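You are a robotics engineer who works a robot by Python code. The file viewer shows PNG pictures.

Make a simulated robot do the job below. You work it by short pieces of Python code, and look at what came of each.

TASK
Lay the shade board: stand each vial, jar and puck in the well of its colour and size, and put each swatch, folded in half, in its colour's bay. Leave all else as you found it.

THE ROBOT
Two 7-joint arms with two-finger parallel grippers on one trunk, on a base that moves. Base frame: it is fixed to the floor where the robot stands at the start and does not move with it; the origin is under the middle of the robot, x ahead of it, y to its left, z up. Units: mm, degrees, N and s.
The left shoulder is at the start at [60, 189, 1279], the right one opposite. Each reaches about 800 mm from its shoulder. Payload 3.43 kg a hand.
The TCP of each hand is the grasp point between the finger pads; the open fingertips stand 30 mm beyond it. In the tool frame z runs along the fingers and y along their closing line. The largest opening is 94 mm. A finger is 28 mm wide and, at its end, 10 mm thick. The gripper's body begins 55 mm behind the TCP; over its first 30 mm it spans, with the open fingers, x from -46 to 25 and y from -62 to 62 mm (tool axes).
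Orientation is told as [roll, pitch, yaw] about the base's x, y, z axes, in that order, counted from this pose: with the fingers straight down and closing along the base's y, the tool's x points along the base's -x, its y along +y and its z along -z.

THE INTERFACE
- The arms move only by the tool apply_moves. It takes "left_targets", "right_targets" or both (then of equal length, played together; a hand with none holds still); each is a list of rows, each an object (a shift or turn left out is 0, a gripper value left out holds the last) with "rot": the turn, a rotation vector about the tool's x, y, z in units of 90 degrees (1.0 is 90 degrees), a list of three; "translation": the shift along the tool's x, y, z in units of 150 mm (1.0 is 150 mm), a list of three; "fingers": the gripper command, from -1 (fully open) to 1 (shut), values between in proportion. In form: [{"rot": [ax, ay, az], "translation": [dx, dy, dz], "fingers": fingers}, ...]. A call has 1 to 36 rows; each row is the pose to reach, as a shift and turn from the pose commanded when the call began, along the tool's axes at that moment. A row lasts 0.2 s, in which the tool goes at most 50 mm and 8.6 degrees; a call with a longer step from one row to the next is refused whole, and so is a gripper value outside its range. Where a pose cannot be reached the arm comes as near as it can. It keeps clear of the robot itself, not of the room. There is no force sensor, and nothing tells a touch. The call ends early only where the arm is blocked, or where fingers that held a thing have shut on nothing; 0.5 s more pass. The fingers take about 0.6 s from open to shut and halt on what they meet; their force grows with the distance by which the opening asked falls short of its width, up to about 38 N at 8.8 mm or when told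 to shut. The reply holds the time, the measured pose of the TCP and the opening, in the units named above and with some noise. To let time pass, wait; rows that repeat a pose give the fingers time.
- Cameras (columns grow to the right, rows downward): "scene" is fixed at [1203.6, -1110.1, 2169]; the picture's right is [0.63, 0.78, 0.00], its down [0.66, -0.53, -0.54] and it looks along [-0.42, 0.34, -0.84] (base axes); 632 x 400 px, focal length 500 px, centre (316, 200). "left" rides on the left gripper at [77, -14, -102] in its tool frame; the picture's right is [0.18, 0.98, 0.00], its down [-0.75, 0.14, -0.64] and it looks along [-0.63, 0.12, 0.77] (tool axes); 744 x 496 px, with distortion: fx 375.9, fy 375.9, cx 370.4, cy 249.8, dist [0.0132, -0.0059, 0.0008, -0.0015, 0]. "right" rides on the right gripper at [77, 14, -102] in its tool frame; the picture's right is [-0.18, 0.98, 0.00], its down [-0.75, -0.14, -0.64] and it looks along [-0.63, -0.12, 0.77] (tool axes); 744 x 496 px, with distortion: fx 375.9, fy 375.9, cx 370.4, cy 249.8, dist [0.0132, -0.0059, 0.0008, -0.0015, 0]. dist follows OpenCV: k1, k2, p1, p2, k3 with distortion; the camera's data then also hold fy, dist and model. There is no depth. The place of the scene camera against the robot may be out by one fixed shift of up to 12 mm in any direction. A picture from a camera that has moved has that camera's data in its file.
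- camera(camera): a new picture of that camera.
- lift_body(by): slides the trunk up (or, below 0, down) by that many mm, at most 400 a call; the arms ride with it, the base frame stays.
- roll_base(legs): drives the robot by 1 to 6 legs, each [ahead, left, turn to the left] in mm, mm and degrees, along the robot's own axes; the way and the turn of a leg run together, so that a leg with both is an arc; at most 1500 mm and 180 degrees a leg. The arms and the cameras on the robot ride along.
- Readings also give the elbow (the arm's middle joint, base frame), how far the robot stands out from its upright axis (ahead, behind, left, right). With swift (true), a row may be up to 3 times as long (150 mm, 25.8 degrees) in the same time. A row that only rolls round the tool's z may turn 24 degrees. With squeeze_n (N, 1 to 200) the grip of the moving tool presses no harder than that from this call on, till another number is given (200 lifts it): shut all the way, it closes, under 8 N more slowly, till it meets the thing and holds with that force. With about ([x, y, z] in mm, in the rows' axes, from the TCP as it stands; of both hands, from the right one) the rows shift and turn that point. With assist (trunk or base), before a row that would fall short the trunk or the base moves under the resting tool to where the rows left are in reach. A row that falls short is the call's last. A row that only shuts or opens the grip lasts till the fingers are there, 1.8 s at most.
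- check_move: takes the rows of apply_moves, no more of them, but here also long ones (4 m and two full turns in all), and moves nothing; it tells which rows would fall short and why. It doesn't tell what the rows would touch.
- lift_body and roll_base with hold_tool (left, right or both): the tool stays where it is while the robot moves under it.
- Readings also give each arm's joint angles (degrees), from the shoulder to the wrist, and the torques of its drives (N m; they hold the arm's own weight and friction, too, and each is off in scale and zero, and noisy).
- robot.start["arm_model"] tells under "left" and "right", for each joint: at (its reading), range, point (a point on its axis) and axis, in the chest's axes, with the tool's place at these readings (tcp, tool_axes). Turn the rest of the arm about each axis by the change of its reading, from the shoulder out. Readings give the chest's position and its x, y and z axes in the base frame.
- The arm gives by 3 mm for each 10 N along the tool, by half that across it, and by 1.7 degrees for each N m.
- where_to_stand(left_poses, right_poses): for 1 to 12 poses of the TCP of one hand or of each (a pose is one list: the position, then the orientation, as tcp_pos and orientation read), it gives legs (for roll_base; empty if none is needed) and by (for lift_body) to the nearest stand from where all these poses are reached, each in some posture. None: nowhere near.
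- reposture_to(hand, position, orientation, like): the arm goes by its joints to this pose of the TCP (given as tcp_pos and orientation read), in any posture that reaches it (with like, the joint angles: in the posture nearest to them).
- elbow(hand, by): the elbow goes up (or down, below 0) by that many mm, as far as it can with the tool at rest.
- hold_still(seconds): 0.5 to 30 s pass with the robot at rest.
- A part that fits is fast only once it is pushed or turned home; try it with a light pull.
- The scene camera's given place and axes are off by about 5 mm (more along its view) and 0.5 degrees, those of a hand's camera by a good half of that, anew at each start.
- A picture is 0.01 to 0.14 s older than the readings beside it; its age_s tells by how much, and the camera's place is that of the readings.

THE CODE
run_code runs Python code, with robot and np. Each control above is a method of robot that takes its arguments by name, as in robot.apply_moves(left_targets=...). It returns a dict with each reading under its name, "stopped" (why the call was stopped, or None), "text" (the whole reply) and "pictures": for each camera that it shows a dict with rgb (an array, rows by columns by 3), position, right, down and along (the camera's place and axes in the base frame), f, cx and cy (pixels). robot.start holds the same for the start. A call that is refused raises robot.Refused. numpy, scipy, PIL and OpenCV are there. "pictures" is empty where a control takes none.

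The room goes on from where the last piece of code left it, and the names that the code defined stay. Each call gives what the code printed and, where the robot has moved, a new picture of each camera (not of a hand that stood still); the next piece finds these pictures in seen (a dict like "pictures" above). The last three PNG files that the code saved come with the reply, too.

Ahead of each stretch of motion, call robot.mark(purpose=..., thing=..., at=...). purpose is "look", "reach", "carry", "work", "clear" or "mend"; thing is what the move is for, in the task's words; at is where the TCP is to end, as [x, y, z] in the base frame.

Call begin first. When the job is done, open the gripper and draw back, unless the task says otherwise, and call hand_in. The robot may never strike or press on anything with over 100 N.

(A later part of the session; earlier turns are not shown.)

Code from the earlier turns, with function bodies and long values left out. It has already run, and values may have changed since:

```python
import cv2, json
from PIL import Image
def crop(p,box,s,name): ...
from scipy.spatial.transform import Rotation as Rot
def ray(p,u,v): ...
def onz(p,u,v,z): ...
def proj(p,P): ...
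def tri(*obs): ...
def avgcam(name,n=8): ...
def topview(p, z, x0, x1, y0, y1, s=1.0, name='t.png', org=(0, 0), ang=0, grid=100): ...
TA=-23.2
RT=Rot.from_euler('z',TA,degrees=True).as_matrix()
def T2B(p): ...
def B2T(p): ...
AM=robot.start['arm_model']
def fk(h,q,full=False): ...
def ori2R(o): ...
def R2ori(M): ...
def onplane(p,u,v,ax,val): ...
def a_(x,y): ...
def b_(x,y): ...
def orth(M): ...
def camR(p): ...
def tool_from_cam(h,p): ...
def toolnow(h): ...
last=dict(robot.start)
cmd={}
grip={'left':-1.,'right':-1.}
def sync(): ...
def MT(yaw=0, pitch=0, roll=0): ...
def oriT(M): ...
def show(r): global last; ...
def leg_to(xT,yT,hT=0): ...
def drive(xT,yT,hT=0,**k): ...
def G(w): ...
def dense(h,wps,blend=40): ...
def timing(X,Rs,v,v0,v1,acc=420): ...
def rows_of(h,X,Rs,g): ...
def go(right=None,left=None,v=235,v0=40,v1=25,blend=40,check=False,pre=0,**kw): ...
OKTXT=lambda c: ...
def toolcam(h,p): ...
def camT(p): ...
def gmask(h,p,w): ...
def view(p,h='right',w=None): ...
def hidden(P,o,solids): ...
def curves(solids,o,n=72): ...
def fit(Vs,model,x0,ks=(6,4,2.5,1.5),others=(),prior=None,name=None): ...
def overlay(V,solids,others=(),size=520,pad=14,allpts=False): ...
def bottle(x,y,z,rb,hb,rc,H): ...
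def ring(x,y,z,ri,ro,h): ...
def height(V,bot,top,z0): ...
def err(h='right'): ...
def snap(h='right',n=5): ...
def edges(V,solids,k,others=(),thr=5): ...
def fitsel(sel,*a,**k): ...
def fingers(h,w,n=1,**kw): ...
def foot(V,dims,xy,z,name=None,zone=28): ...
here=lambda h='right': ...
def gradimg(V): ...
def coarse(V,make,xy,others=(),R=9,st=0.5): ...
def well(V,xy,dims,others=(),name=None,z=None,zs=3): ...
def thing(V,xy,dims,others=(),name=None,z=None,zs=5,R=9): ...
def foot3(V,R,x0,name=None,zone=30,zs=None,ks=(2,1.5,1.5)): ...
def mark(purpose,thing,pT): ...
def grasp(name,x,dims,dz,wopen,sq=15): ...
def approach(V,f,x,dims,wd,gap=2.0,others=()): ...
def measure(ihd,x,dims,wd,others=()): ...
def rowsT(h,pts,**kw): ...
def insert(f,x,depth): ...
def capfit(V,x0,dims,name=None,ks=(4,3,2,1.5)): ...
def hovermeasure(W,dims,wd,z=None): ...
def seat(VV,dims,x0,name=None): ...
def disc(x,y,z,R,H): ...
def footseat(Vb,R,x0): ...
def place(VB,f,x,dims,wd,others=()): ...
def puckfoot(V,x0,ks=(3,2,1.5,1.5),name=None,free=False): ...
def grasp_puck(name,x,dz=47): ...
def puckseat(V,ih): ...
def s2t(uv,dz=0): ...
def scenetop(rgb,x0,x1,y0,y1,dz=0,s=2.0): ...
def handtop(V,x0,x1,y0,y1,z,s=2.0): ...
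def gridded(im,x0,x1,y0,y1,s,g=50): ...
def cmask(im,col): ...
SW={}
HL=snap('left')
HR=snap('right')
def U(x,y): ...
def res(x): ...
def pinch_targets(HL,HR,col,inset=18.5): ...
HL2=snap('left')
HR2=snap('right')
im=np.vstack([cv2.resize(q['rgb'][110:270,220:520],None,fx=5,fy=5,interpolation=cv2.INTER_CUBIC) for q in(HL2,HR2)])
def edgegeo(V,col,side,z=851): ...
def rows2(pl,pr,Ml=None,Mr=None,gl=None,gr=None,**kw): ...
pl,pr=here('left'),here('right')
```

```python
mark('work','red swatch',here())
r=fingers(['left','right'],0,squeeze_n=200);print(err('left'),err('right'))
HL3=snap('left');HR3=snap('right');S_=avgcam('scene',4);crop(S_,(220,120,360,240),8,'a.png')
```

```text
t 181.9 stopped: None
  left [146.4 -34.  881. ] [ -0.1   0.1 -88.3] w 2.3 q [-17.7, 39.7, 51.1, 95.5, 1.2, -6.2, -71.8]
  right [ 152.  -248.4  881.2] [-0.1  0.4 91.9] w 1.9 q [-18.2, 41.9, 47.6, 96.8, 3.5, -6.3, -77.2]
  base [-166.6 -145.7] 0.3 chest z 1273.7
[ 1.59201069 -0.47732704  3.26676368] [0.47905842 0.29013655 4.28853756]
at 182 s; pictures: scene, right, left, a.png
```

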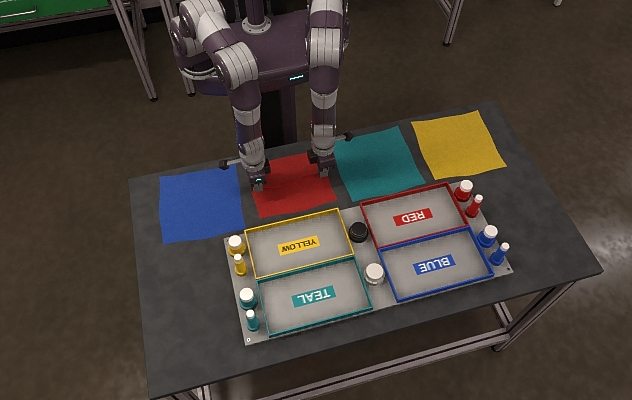

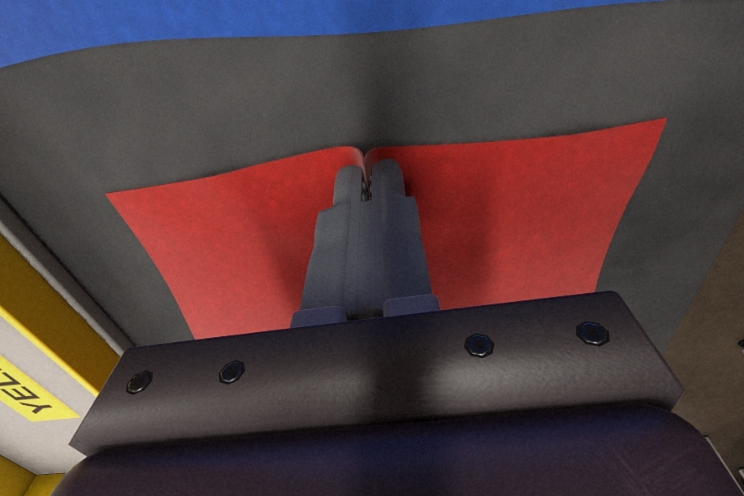

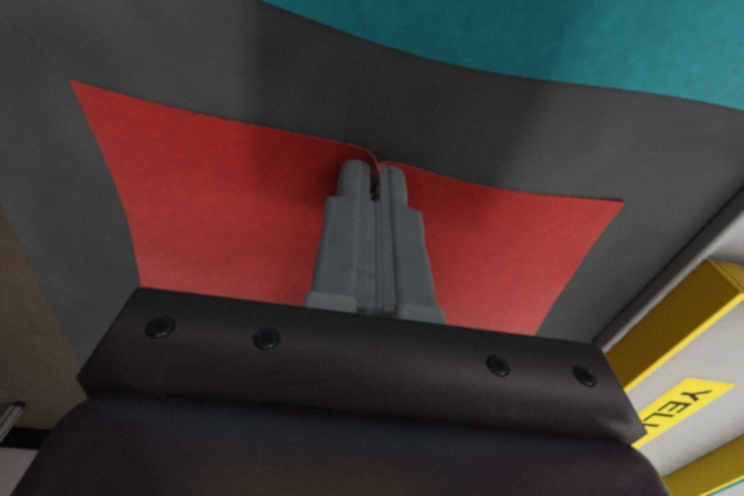

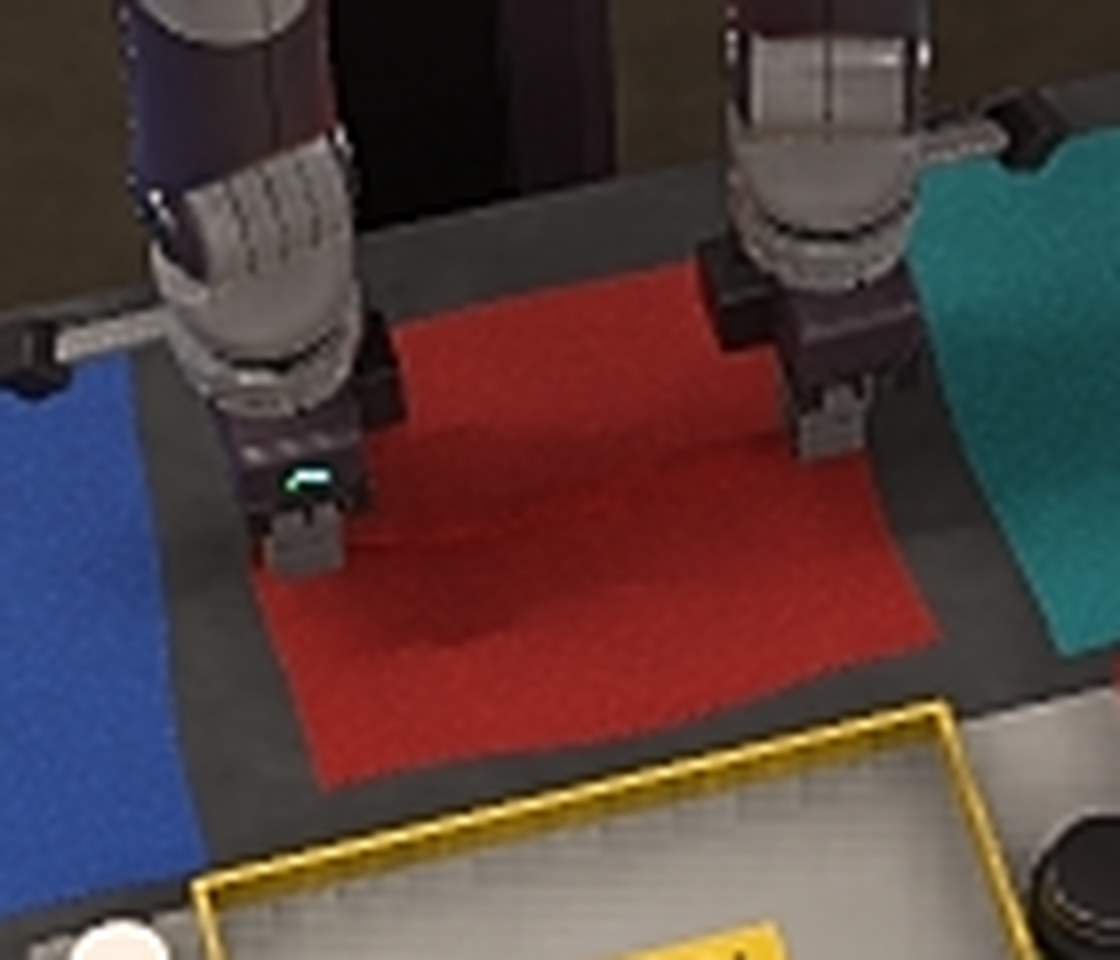

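```python
def corners(V,col,side,z):
    t=V['tcp'];box=(t[0]-170,min(t[0]+160,296),t[1]-70,t[1]+70);im=handtop(V,*box,z,s=3)
    m=cv2.morphologyEx(cmask(im,col),cv2.MORPH_OPEN,np.ones((2,2),np.uint8));n,lab,st,ce=cv2.connectedComponentsWithStats(m);r_,c_=np.nonzero(np.isin(lab,1+np.nonzero(st[1:,4]>2500)[0]))
    P=np.stack([box[1]-r_/3,box[3]-c_/3],1);return P[np.argmax(P@np.array([-1,side]))].round(1),P[np.argmax(P@np.array([1,side]))].round(1)
for V_,s_,z in((HL3,1,847.7),(HR3,-1,850)):
    a,b=corners(V_,'red',s_,z);print(a,b,V_['tcp'].round(1),'near',round(V_['tcp'][0]-a[0],1),'far',round(b[0]-V_['tcp'][0],1))
pl,pr=here('left'),here('right')
mark('carry','red swatch',[340,84,900])
r=go(left=[((pl[0],pl[1],1030),)],right=[((pr[0],pr[1],1030),)],v=140,v0=25)
HL4=snap('left');HR4=snap('right');S_=avgcam('scene',4);crop(S_,(210,90,360,240),7,'a.png')
```

```text
[ 39.  -16.4] [252.3 -20. ] [146.7 -34.4 880.7] near 107.7 far 105.6
[  43.7 -262. ] [ 258.  -263.6] [ 151.8 -249.   880.7] near 108.1 far 106.2
t 185.5 stopped: None
  left [ 144.5  -33.9 1031. ] [ -0.1   0.1 -88.3] w 2.3 q [-17.9, 12.5, 40.5, 117.2, -0.5, 10.0, -70.1]
  right [ 150.5 -248.4 1030.2] [ 0.   0.3 92.1] w 1.9 q [-18.3, 24.7, 22.3, 127.1, -2.6, 6.0, -71.1]
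  base [-166.6 -145.7] 0.3 chest z 1273.4
at 187 s; pictures: scene, right, left, a.png
```

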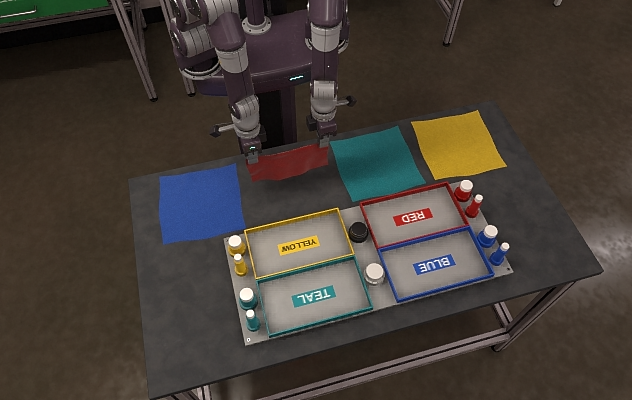

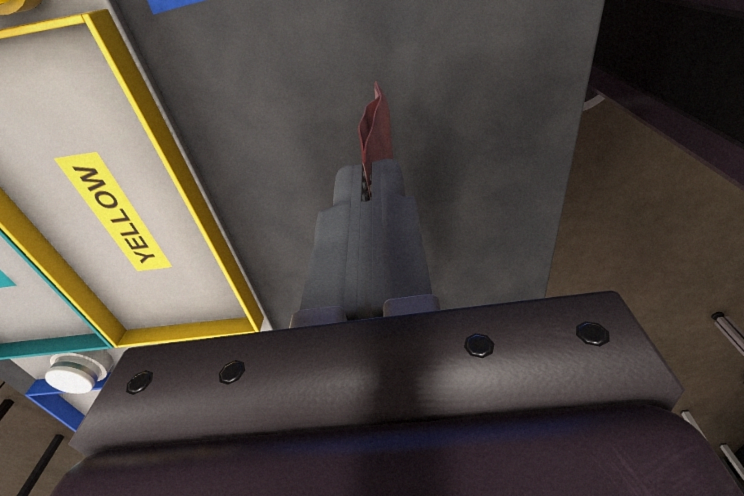

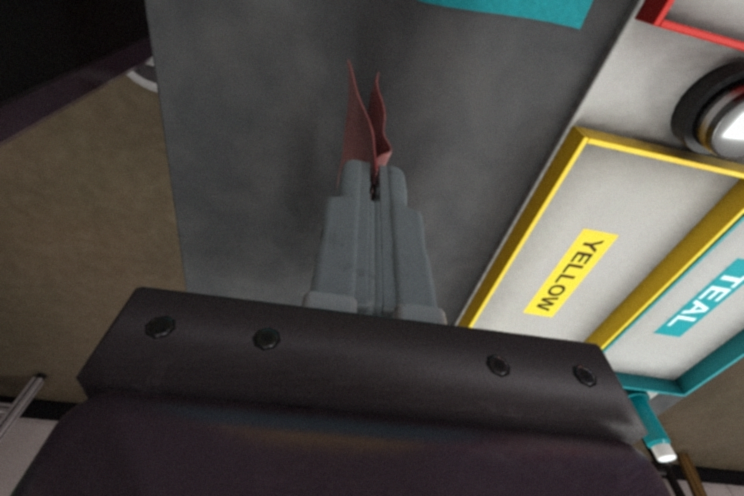

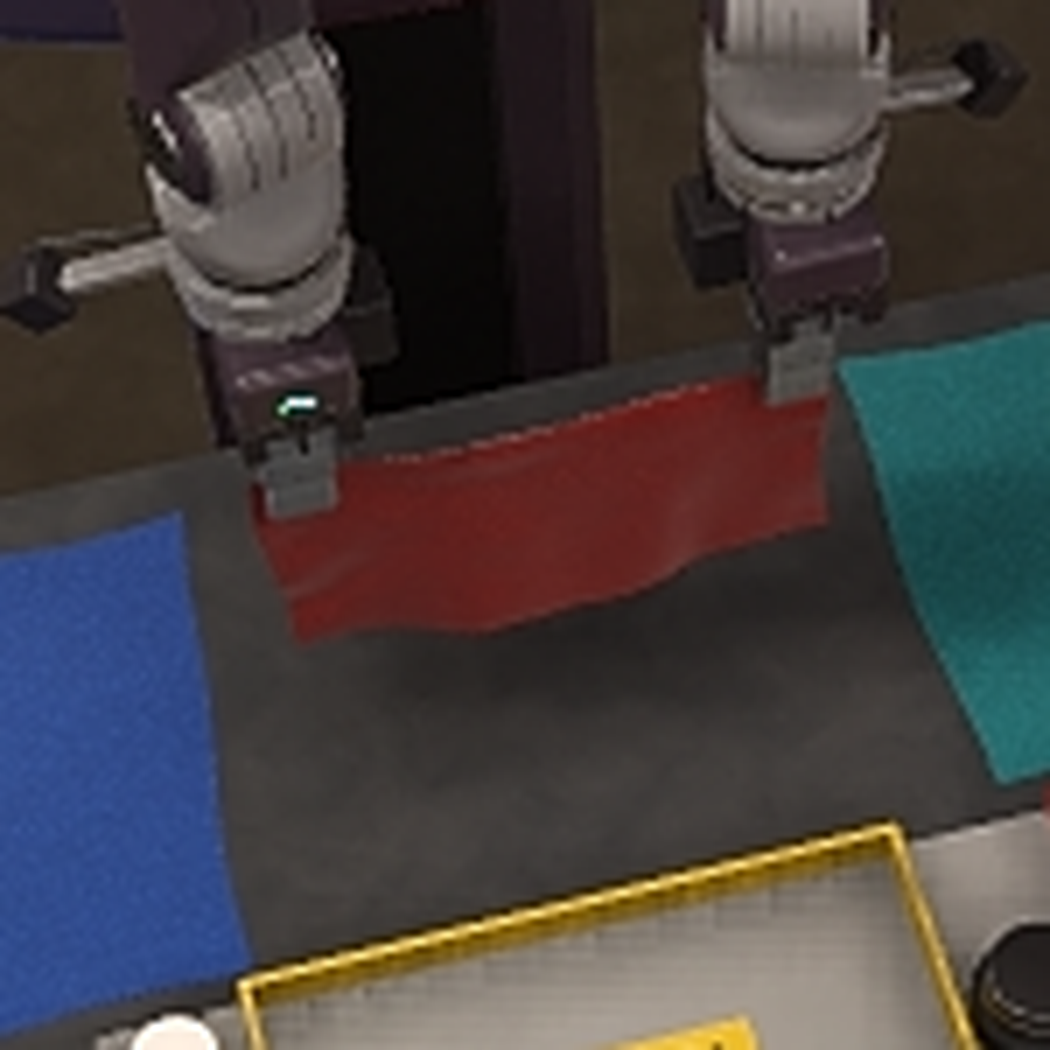

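```python
sep=np.linalg.norm((here('left')-here('right'))[:2]);print(sep)
def pair(x,y,z,ang=0.0):
    d=np.array([-np.sin(np.radians(ang)),np.cos(np.radians(ang)),0])*sep/2;c=np.array([x,y,z],float);return c+d,c-d
a,b=pair(409.5,-145.7,1050,0.3)
r=go(left=[(a,MT(-89.7))],right=[(b,MT(90.3))],v=200,v0=30,v1=30)
r=drive(-130,187.5,0.6)
HL5=snap('left');HR5=snap('right')
box=(270,660,0,400);Image.fromarray(np.hstack([gridded(handtop(V_,*box,z_),*box,2) for V_,z_ in((HL5,877.5),(HR5,880))])).save('a.png')
```

```text
215.44385668901074
t 189.0 stopped: None
  left [ 408.6  -38.  1051.9] [  0.2   0.3 -89.7] w 2.3 q [-9.5, 52.3, 14.7, 61.8, -0.4, 50.9, -80.1]
  right [ 409.7 -251.4 1050.5] [-0.1  0.2 90.3] w 1.9 q [-8.9, 58.3, 1.5, 70.7, -0.3, 49.2, -81.1]
  base [-166.6 -145.7] 0.3 chest z 1273.7
t 191.4 stopped: None
  left [ 445.9  292.9 1052.2] [  0.2   0.2 -89.5] w 2.3 q [-9.5, 52.4, 14.7, 61.7, -0.2, 50.9, -80.2]
  right [ 447.4   78.8 1050.7] [-0.1  0.  90.4] w 1.9 q [-8.8, 58.4, 1.5, 70.6, -0.2, 49.2, -81.2]
  base [-133.   192.9] 0.2 chest z 1273.5
at 193 s; pictures: scene, right, left, a.png
```

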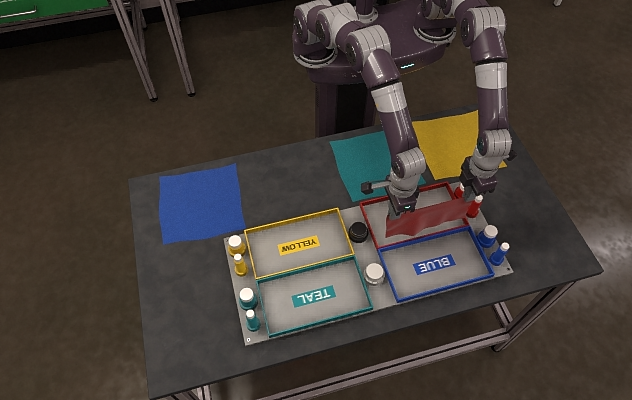

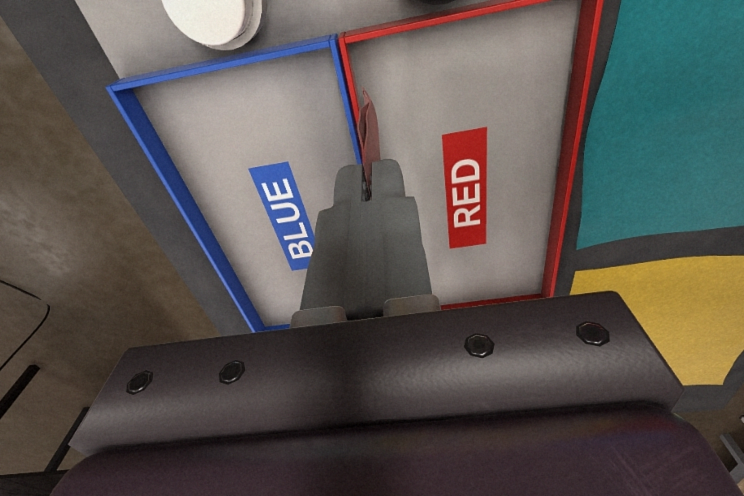

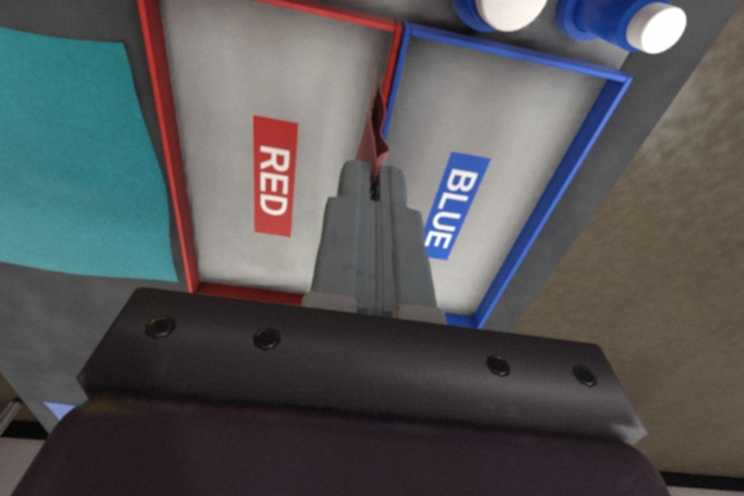

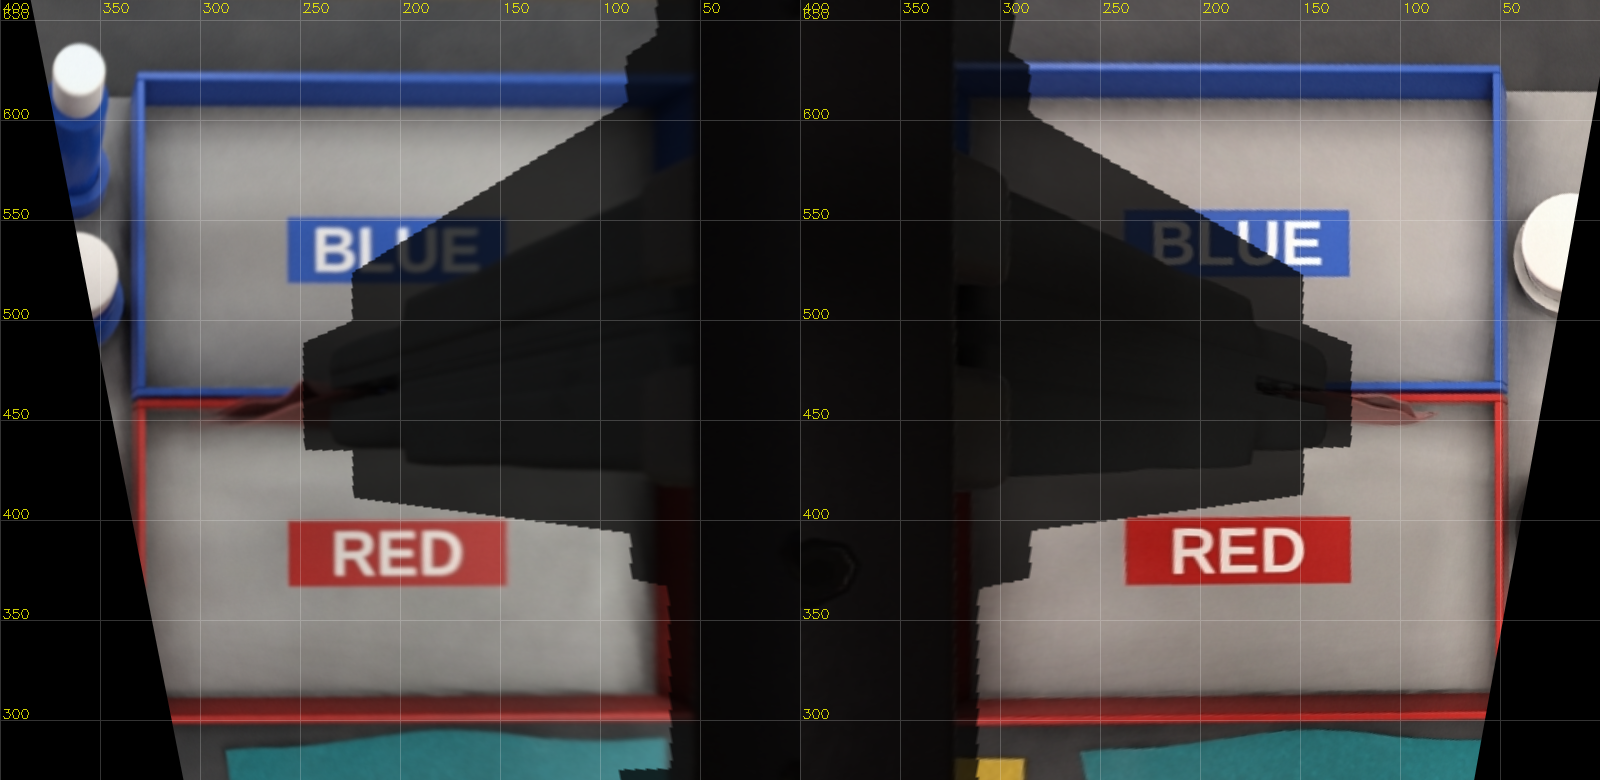

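```python
def shoulder(h):
    c=np.array(last['chest position']);A=np.array(last['chest axes']);return B2T(c+np.array(AM[h]['point'][1])@A)
def tilted(h,tip,tilt,ang=0.0):
    """TCP and orientation for a fingertip place, the hand leaning within its arm's plane."""
    r=(np.array(tip)-shoulder(h))*[1,1,0];r/=np.linalg.norm(r);t=np.radians(tilt)
    z=np.sin(t)*r+np.array([0,0,-np.cos(t)]);s=1 if h=='left' else -1
    x=s*np.array([-np.sin(np.radians(ang)),np.cos(np.radians(ang)),0]);x=x-(x@z)*z;x/=np.linalg.norm(x)
    return np.array(tip)-31*z,RT@np.stack([x,np.cross(z,x),z],1)
FLOOR=859.5
def lay(xfar,xnear,yc,ang=0.4,tilt=30,hend=16,free=107):
    knots=np.array([(xfar-12,free+7,0),(xfar-27,free-4,3),(xnear+37,hend,tilt)],float)
    L=np.r_[0,np.cumsum(np.linalg.norm(np.diff(knots[:,:2],axis=0),axis=1))];wl=[];wr=[]
    for s in np.r_[0,L[1],np.linspace(L[1],L[2],5)[1:]]:
        x_,h_,t_=[np.interp(s,L,knots[:,i]) for i in range(3)];a,b=pair(x_,yc,FLOOR+h_,ang)
        wl.append(tilted('left',a,t_,ang));wr.append(tilted('right',b,t_,ang))
    return wl,wr
wl,wr=lay(458,303.5,191.8)
print([ (w[0].round(),oriT(w[1]).round()) for w in wl]);print([ (w[0].round(),oriT(w[1]).round()) for w in wr])
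mark('work','red swatch',wr[-1][0])
r=go(left=wl,right=wr,v=95,v0=30,v1=25,blend=8)
HL6=snap('left');HR6=snap('right');S_=avgcam('scene',4);crop(S_,(340,150,500,290),7,'a.png');print(err('left'),err('right'))
```

```text
[(array([ 445.,  300., 1004.]), array([  0.,   0., -90.])), (array([429., 300., 993.]), array([  3.,  -0., -90.])), (array([402., 300., 971.]), array([ 10.,  -2., -90.])), (array([376., 301., 949.]), array([ 16.,  -3., -90.])), (array([350., 302., 926.]), array([ 23.,  -4., -91.])), (array([325., 302., 902.]), array([ 30.,  -5., -92.]))]
[(array([ 447.,   84., 1004.]), array([ 0.,  0., 90.])), (array([430.,  84., 993.]), array([-3., -0., 90.])), (array([404.,  83., 971.]), array([-10.,  -2.,  91.])), (array([378.,  82., 949.]), array([-16.,  -3.,  91.])), (array([352.,  82., 926.]), array([-23.,  -4.,  92.])), (array([326.,  81., 902.]), array([-30.,  -5.,  93.]))]
t 196.0 stopped: None
  left [325.3 302.9 902.1] [ 29.6  -5.  -92.2] w 2.3 q [-11.0, 42.2, 49.8, 88.5, -0.1, -30.6, -80.1]
  right [326.1  81.7 902.9] [-29.6  -4.7  93.3] w 1.9 q [-11.6, 50.3, 35.2, 98.9, 0.3, -34.4, -80.5]
  base [-132.9  192.8] 0.2 chest z 1273.9
[ 0.69450954  0.00959598 -0.68215799] [-0.33069097 -0.15038299 -0.20799253]
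at 196 s; pictures: scene, right, left, a.png
```

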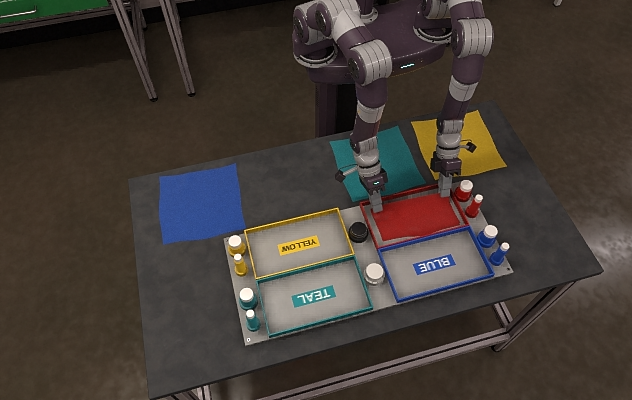

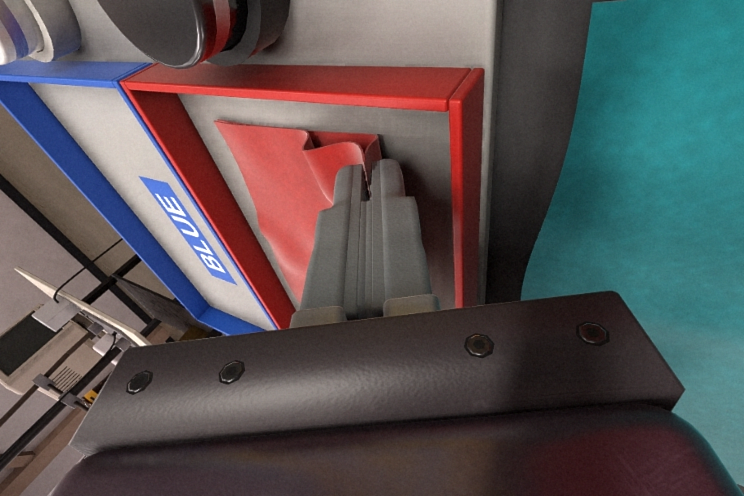

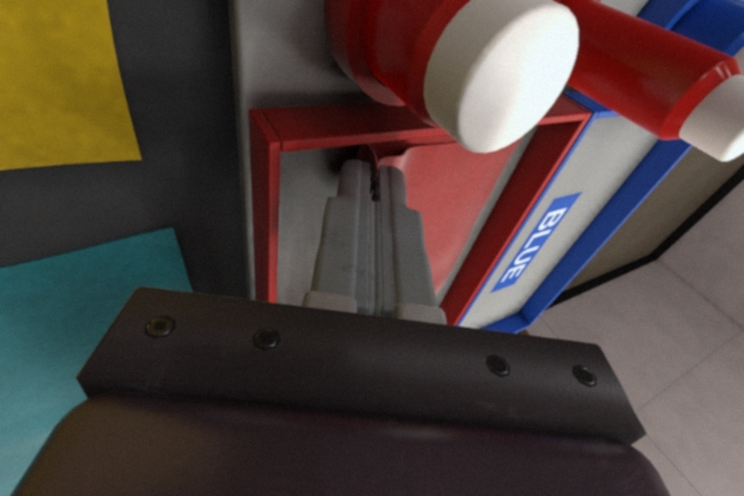

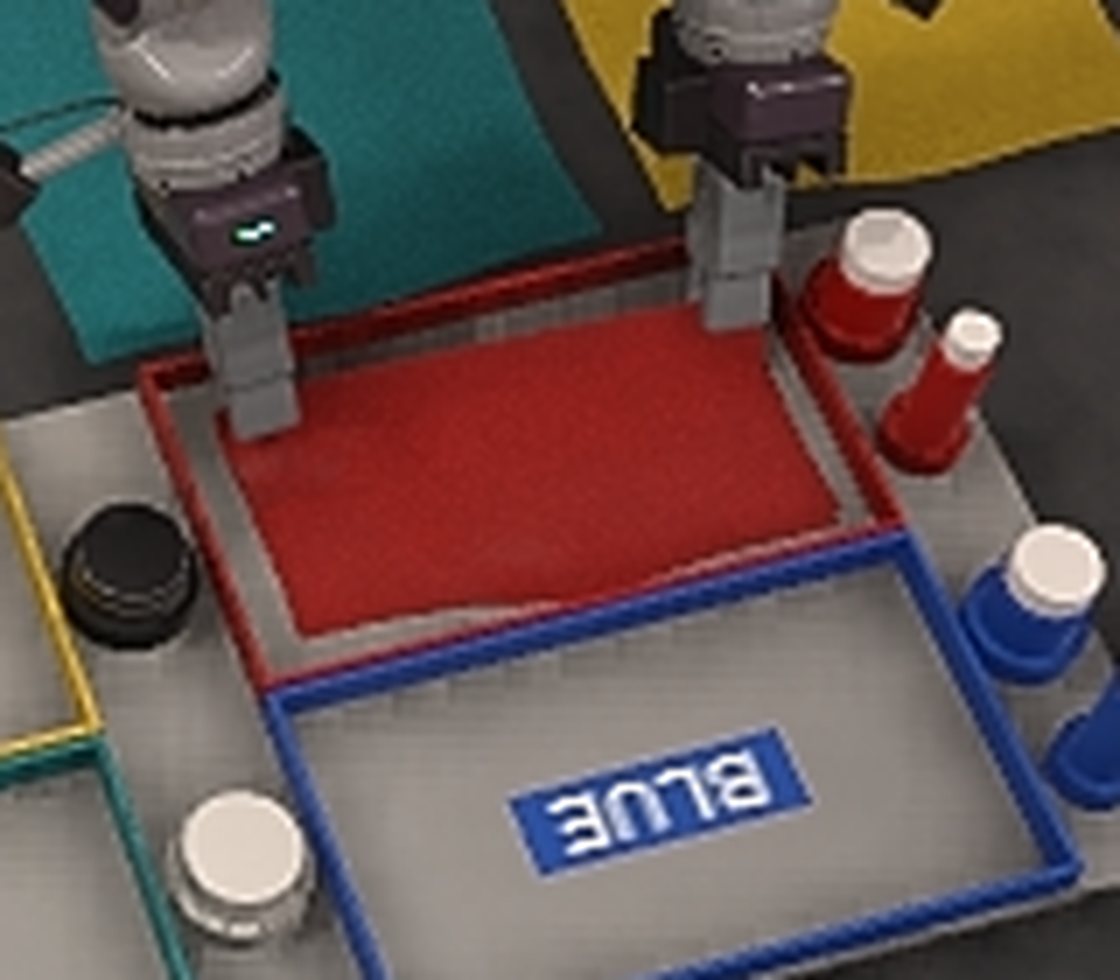

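```python
crop(HR6,(190,80,470,300),5,'a.png');crop(HL6,(270,100,550,320),5,'b.png')
box=(280,480,20,360);Image.fromarray(np.vstack([gridded(handtop(HR6,*box,861,s=3),*box,3,25),gridded(scenetop(S_['rgb'],*box,dz=11,s=3),*box,3,25)])).save('c.png')
```

```text
at 196 s; pictures: a.png, b.png, c.png
```

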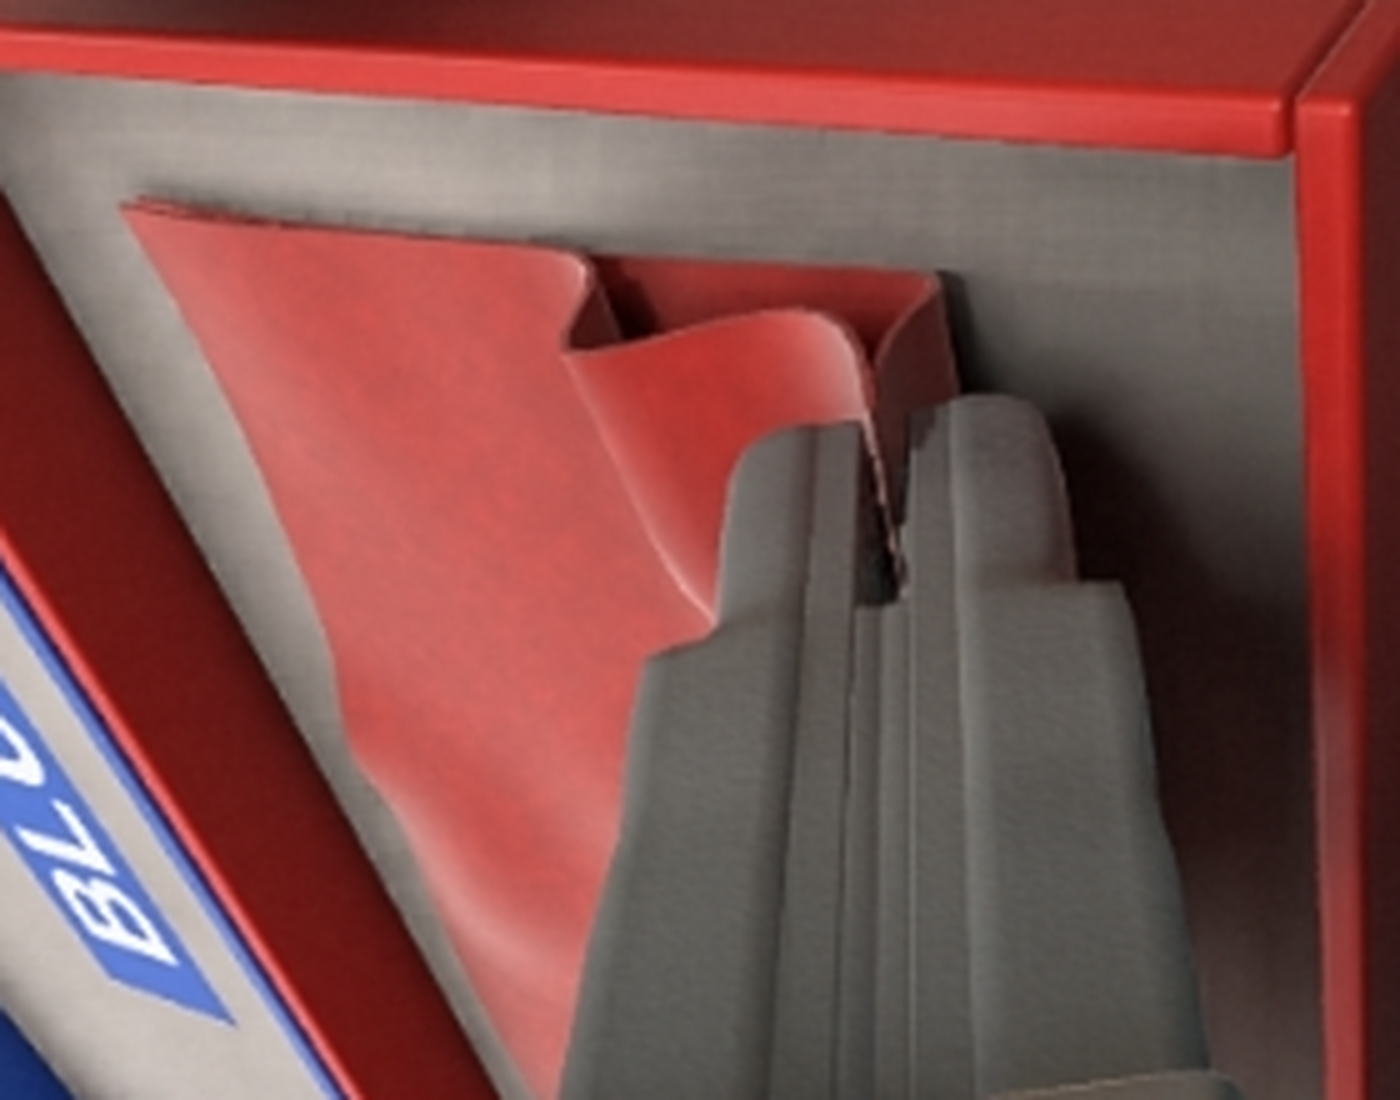

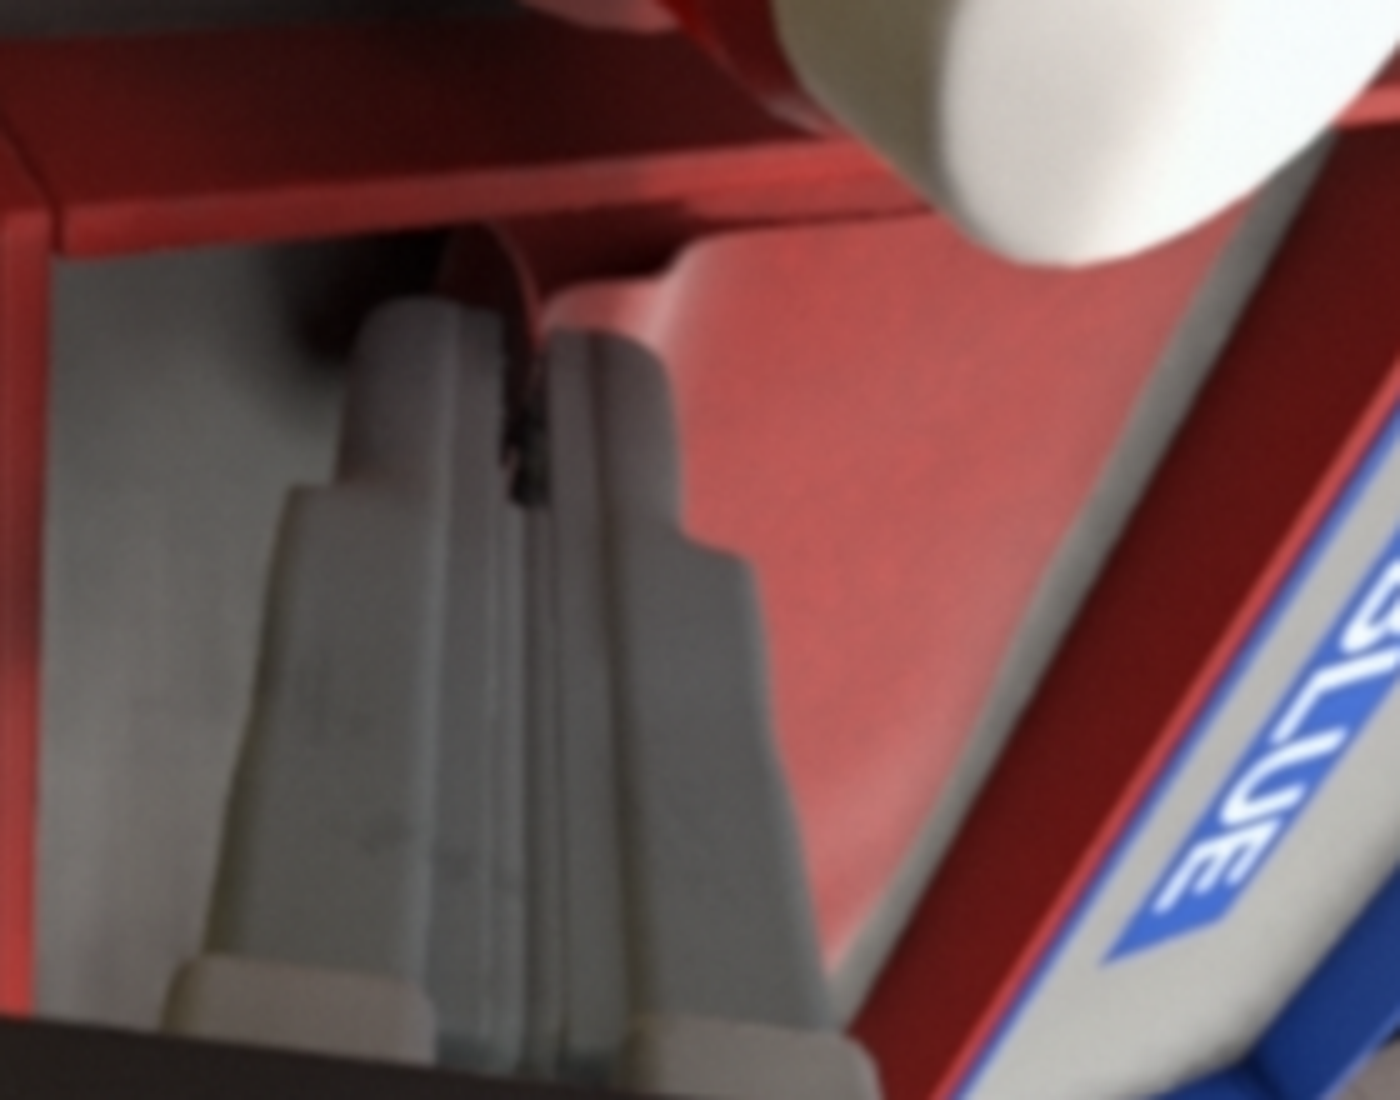

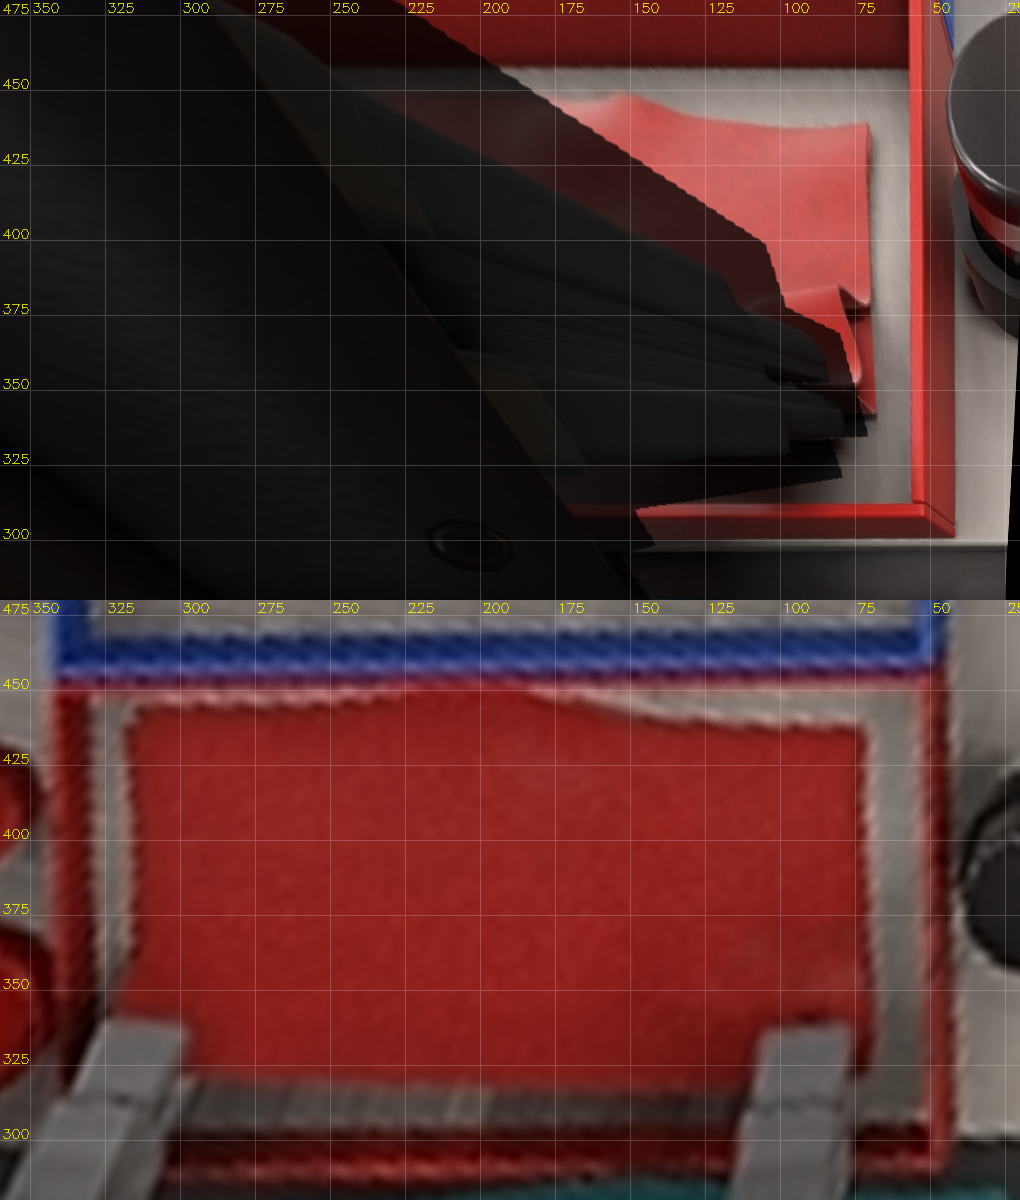

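```python
def release_rows():
    out={}
    for h in('left','right'):
        p=here(h);z=(RT.T@cmd[h][1])[:,2];q=p+np.array([-5,0,5])
        out[h]=[q,q+[-1,0,1.5],q-8*z+[-2,0,2],q-25*z+[-2,0,4],q-55*z+[0,0,8],q-80*z+[0,0,14]]
    return out
o=release_rows();mark('clear','red swatch',o['right'][-1]);w=[8,18,20,22,30,40]
r=rows2(o['left'],o['right'],gl=w,gr=w)
HL7=snap('left');HR7=snap('right');S_=avgcam('scene',4);crop(S_,(340,150,500,290),7,'a.png')
```

```text
t 197.7 stopped: None
  left [279.7 310.9 991.2] [ 29.9  -5.1 -92.2] w 40.7 q [-11.0, 20.4, 52.8, 106.9, -0.3, -30.4, -79.9]
  right [280.7  71.4 991.6] [-29.9  -4.9  93.4] w 39.9 q [-11.3, 32.2, 35.1, 118.5, -0.1, -36.1, -80.4]
  base [-133.   192.9] 0.2 chest z 1277.5
  err [-0.3  0.5 -0.1] [-1.5 -1.9  0.2] [-0.92, -10.7, -7.8, -1.41, 0.03, -0.74, -0.11] [0.32, -12.52, -5.96, -1.28, 0.11, -0.53, -0.06]
at 198 s; pictures: scene, right, left, a.png
```

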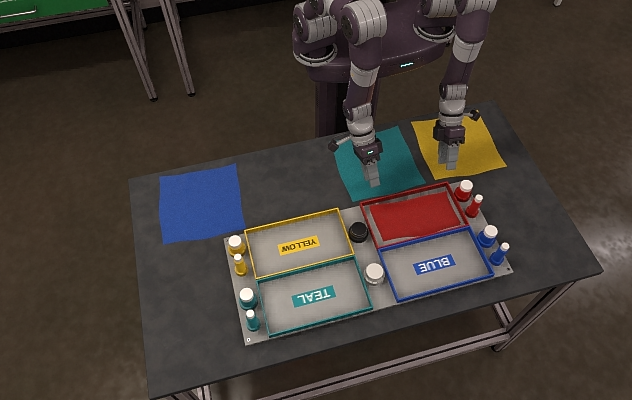

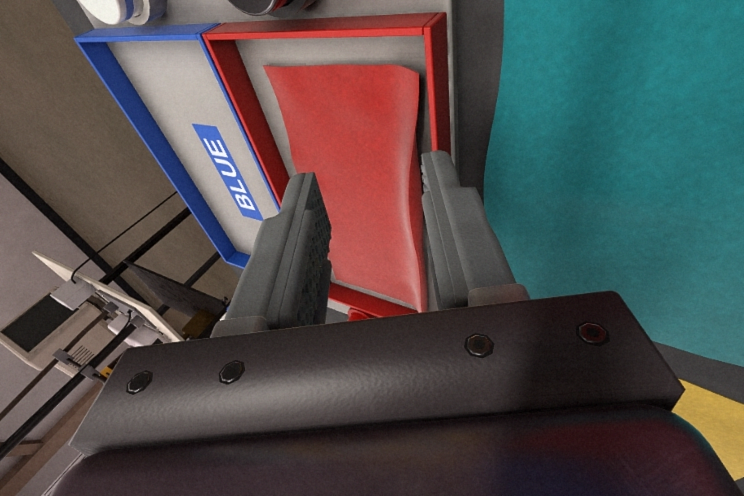

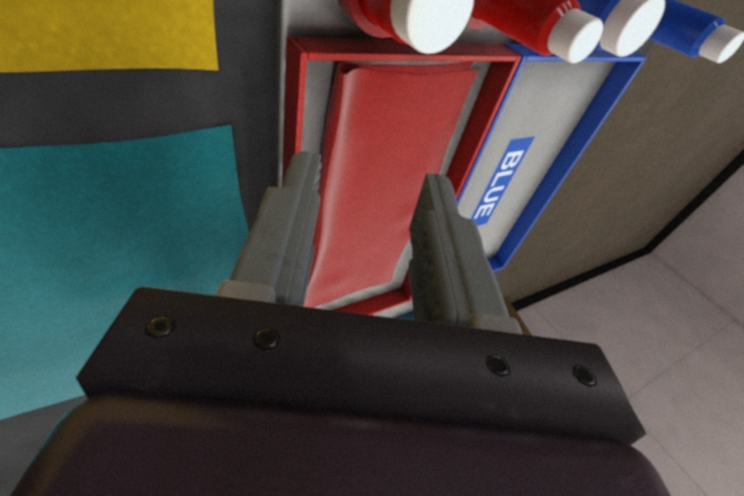

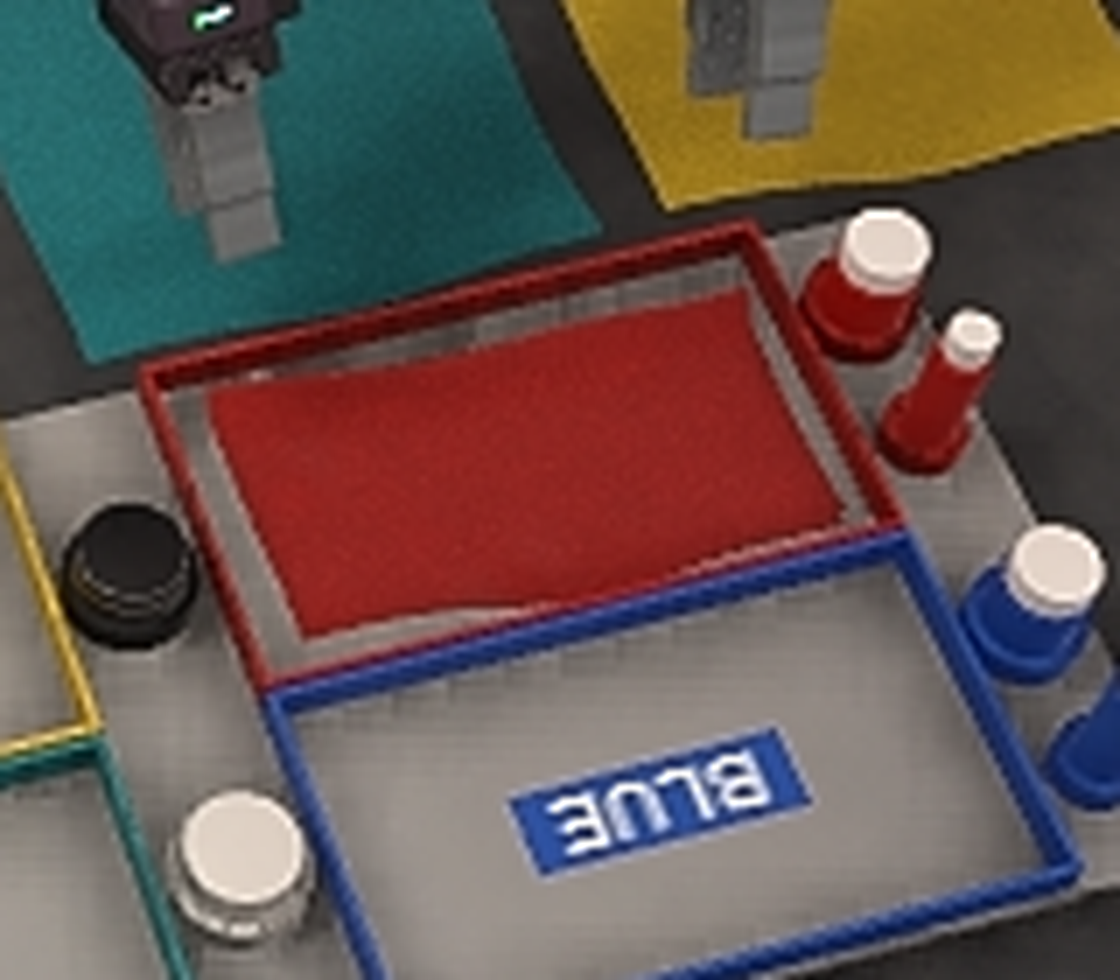

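```python
box=(280,480,20,360);Image.fromarray(gridded(scenetop(S_['rgb'],*box,dz=11,s=3),*box,3,25)).save('b.png')
def tipnow(h): return here(h)+31*(RT.T@cmd[h][1])[:,2]
def tiltnow(h): return np.degrees(np.arccos(-cmd[h][1][2,2]))
def way(h,tip1,ang,w,n=5,tilt1=0):
    t0=tipnow(h);a0=tiltnow(h);out=[]
    for k in np.linspace(0,1,n+1)[1:]:
        p,M=tilted(h,t0+(np.array(tip1)-t0)*k,a0+(tilt1-a0)*k,ang);out.append((p,M,w if k==1 else None))
    return out
def basenow():
    x_,y_,a=last['robot x, y, heading'];return np.r_[B2T([x_,y_,0])[:2],0]
def to_swatch(col,xb,yb):
    C,cs=SW[col];a=(cs[0]+cs[1])/2;b=(cs[2]+cs[3])/2;d=(b-a)/np.linalg.norm(b-a);ang=np.degrees(np.arctan2(d[0],-d[1]))
    a=np.r_[a+17*d,990-31];b=np.r_[b-15*d,990-31];off=basenow()-[xb,yb,0];mark('reach',col+' swatch',b+[0,0,31])
    hd=last['robot x, y, heading'][2]-TA
    go(left=way('left',a+off,ang,58),right=way('right',b+off,ang,58),blend=30)
    drive(xb,yb,hd)
    HL=snap('left');HR=snap('right');box=(-20,320,C[1]-180,C[1]+180)
    Image.fromarray(np.hstack([gridded(handtop(V_,*box,z_),*box,2) for V_,z_ in((HL,847.7),(HR,850))])).save('a.png')
    return HL,HR
HL,HR=to_swatch('yellow',-175,330)
print(edgegeo(HL,'yellow',1,847.7),edgegeo(HR,'yellow',-1,850))
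```

```text
t 199.7 stopped: None
  left [188.5 413.3 989.4] [ -0.1   0.  -91.5] w 58.5 q [7.5, 24.8, 37.2, 117.9, -8.6, 0.1, -90.7]
  right [182.6 192.6 989.7] [-0.4  0.  88.5] w 58.1 q [-37.6, 39.6, 16.0, 118.9, -3.1, 5.1, -47.5]
  base [-133.   192.9] 0.2 chest z 1277.4
t 201.4 stopped: None
  left [144.9 550.1 989.5] [  0.1  -0.1 -91.5] w 58.5 q [7.6, 25.4, 36.2, 118.6, -8.6, -0.3, -90.8]
  right [138.8 328.8 990.2] [-0.1  0.1 88.5] w 58.1 q [-37.6, 39.6, 15.8, 118.9, -1.4, 5.5, -49.3]
  base [-174.1  322.8] 0.2 chest z 1277.4
(array([ 21.3, 568.5]), array([271.7, 552.5]), array([146.5, 559.8])) (array([ 12.3, 326.4]), array([264.7, 311.8]), array([138.5, 311.1]))
at 201 s; pictures: scene, right, left, b.png, a.png
```

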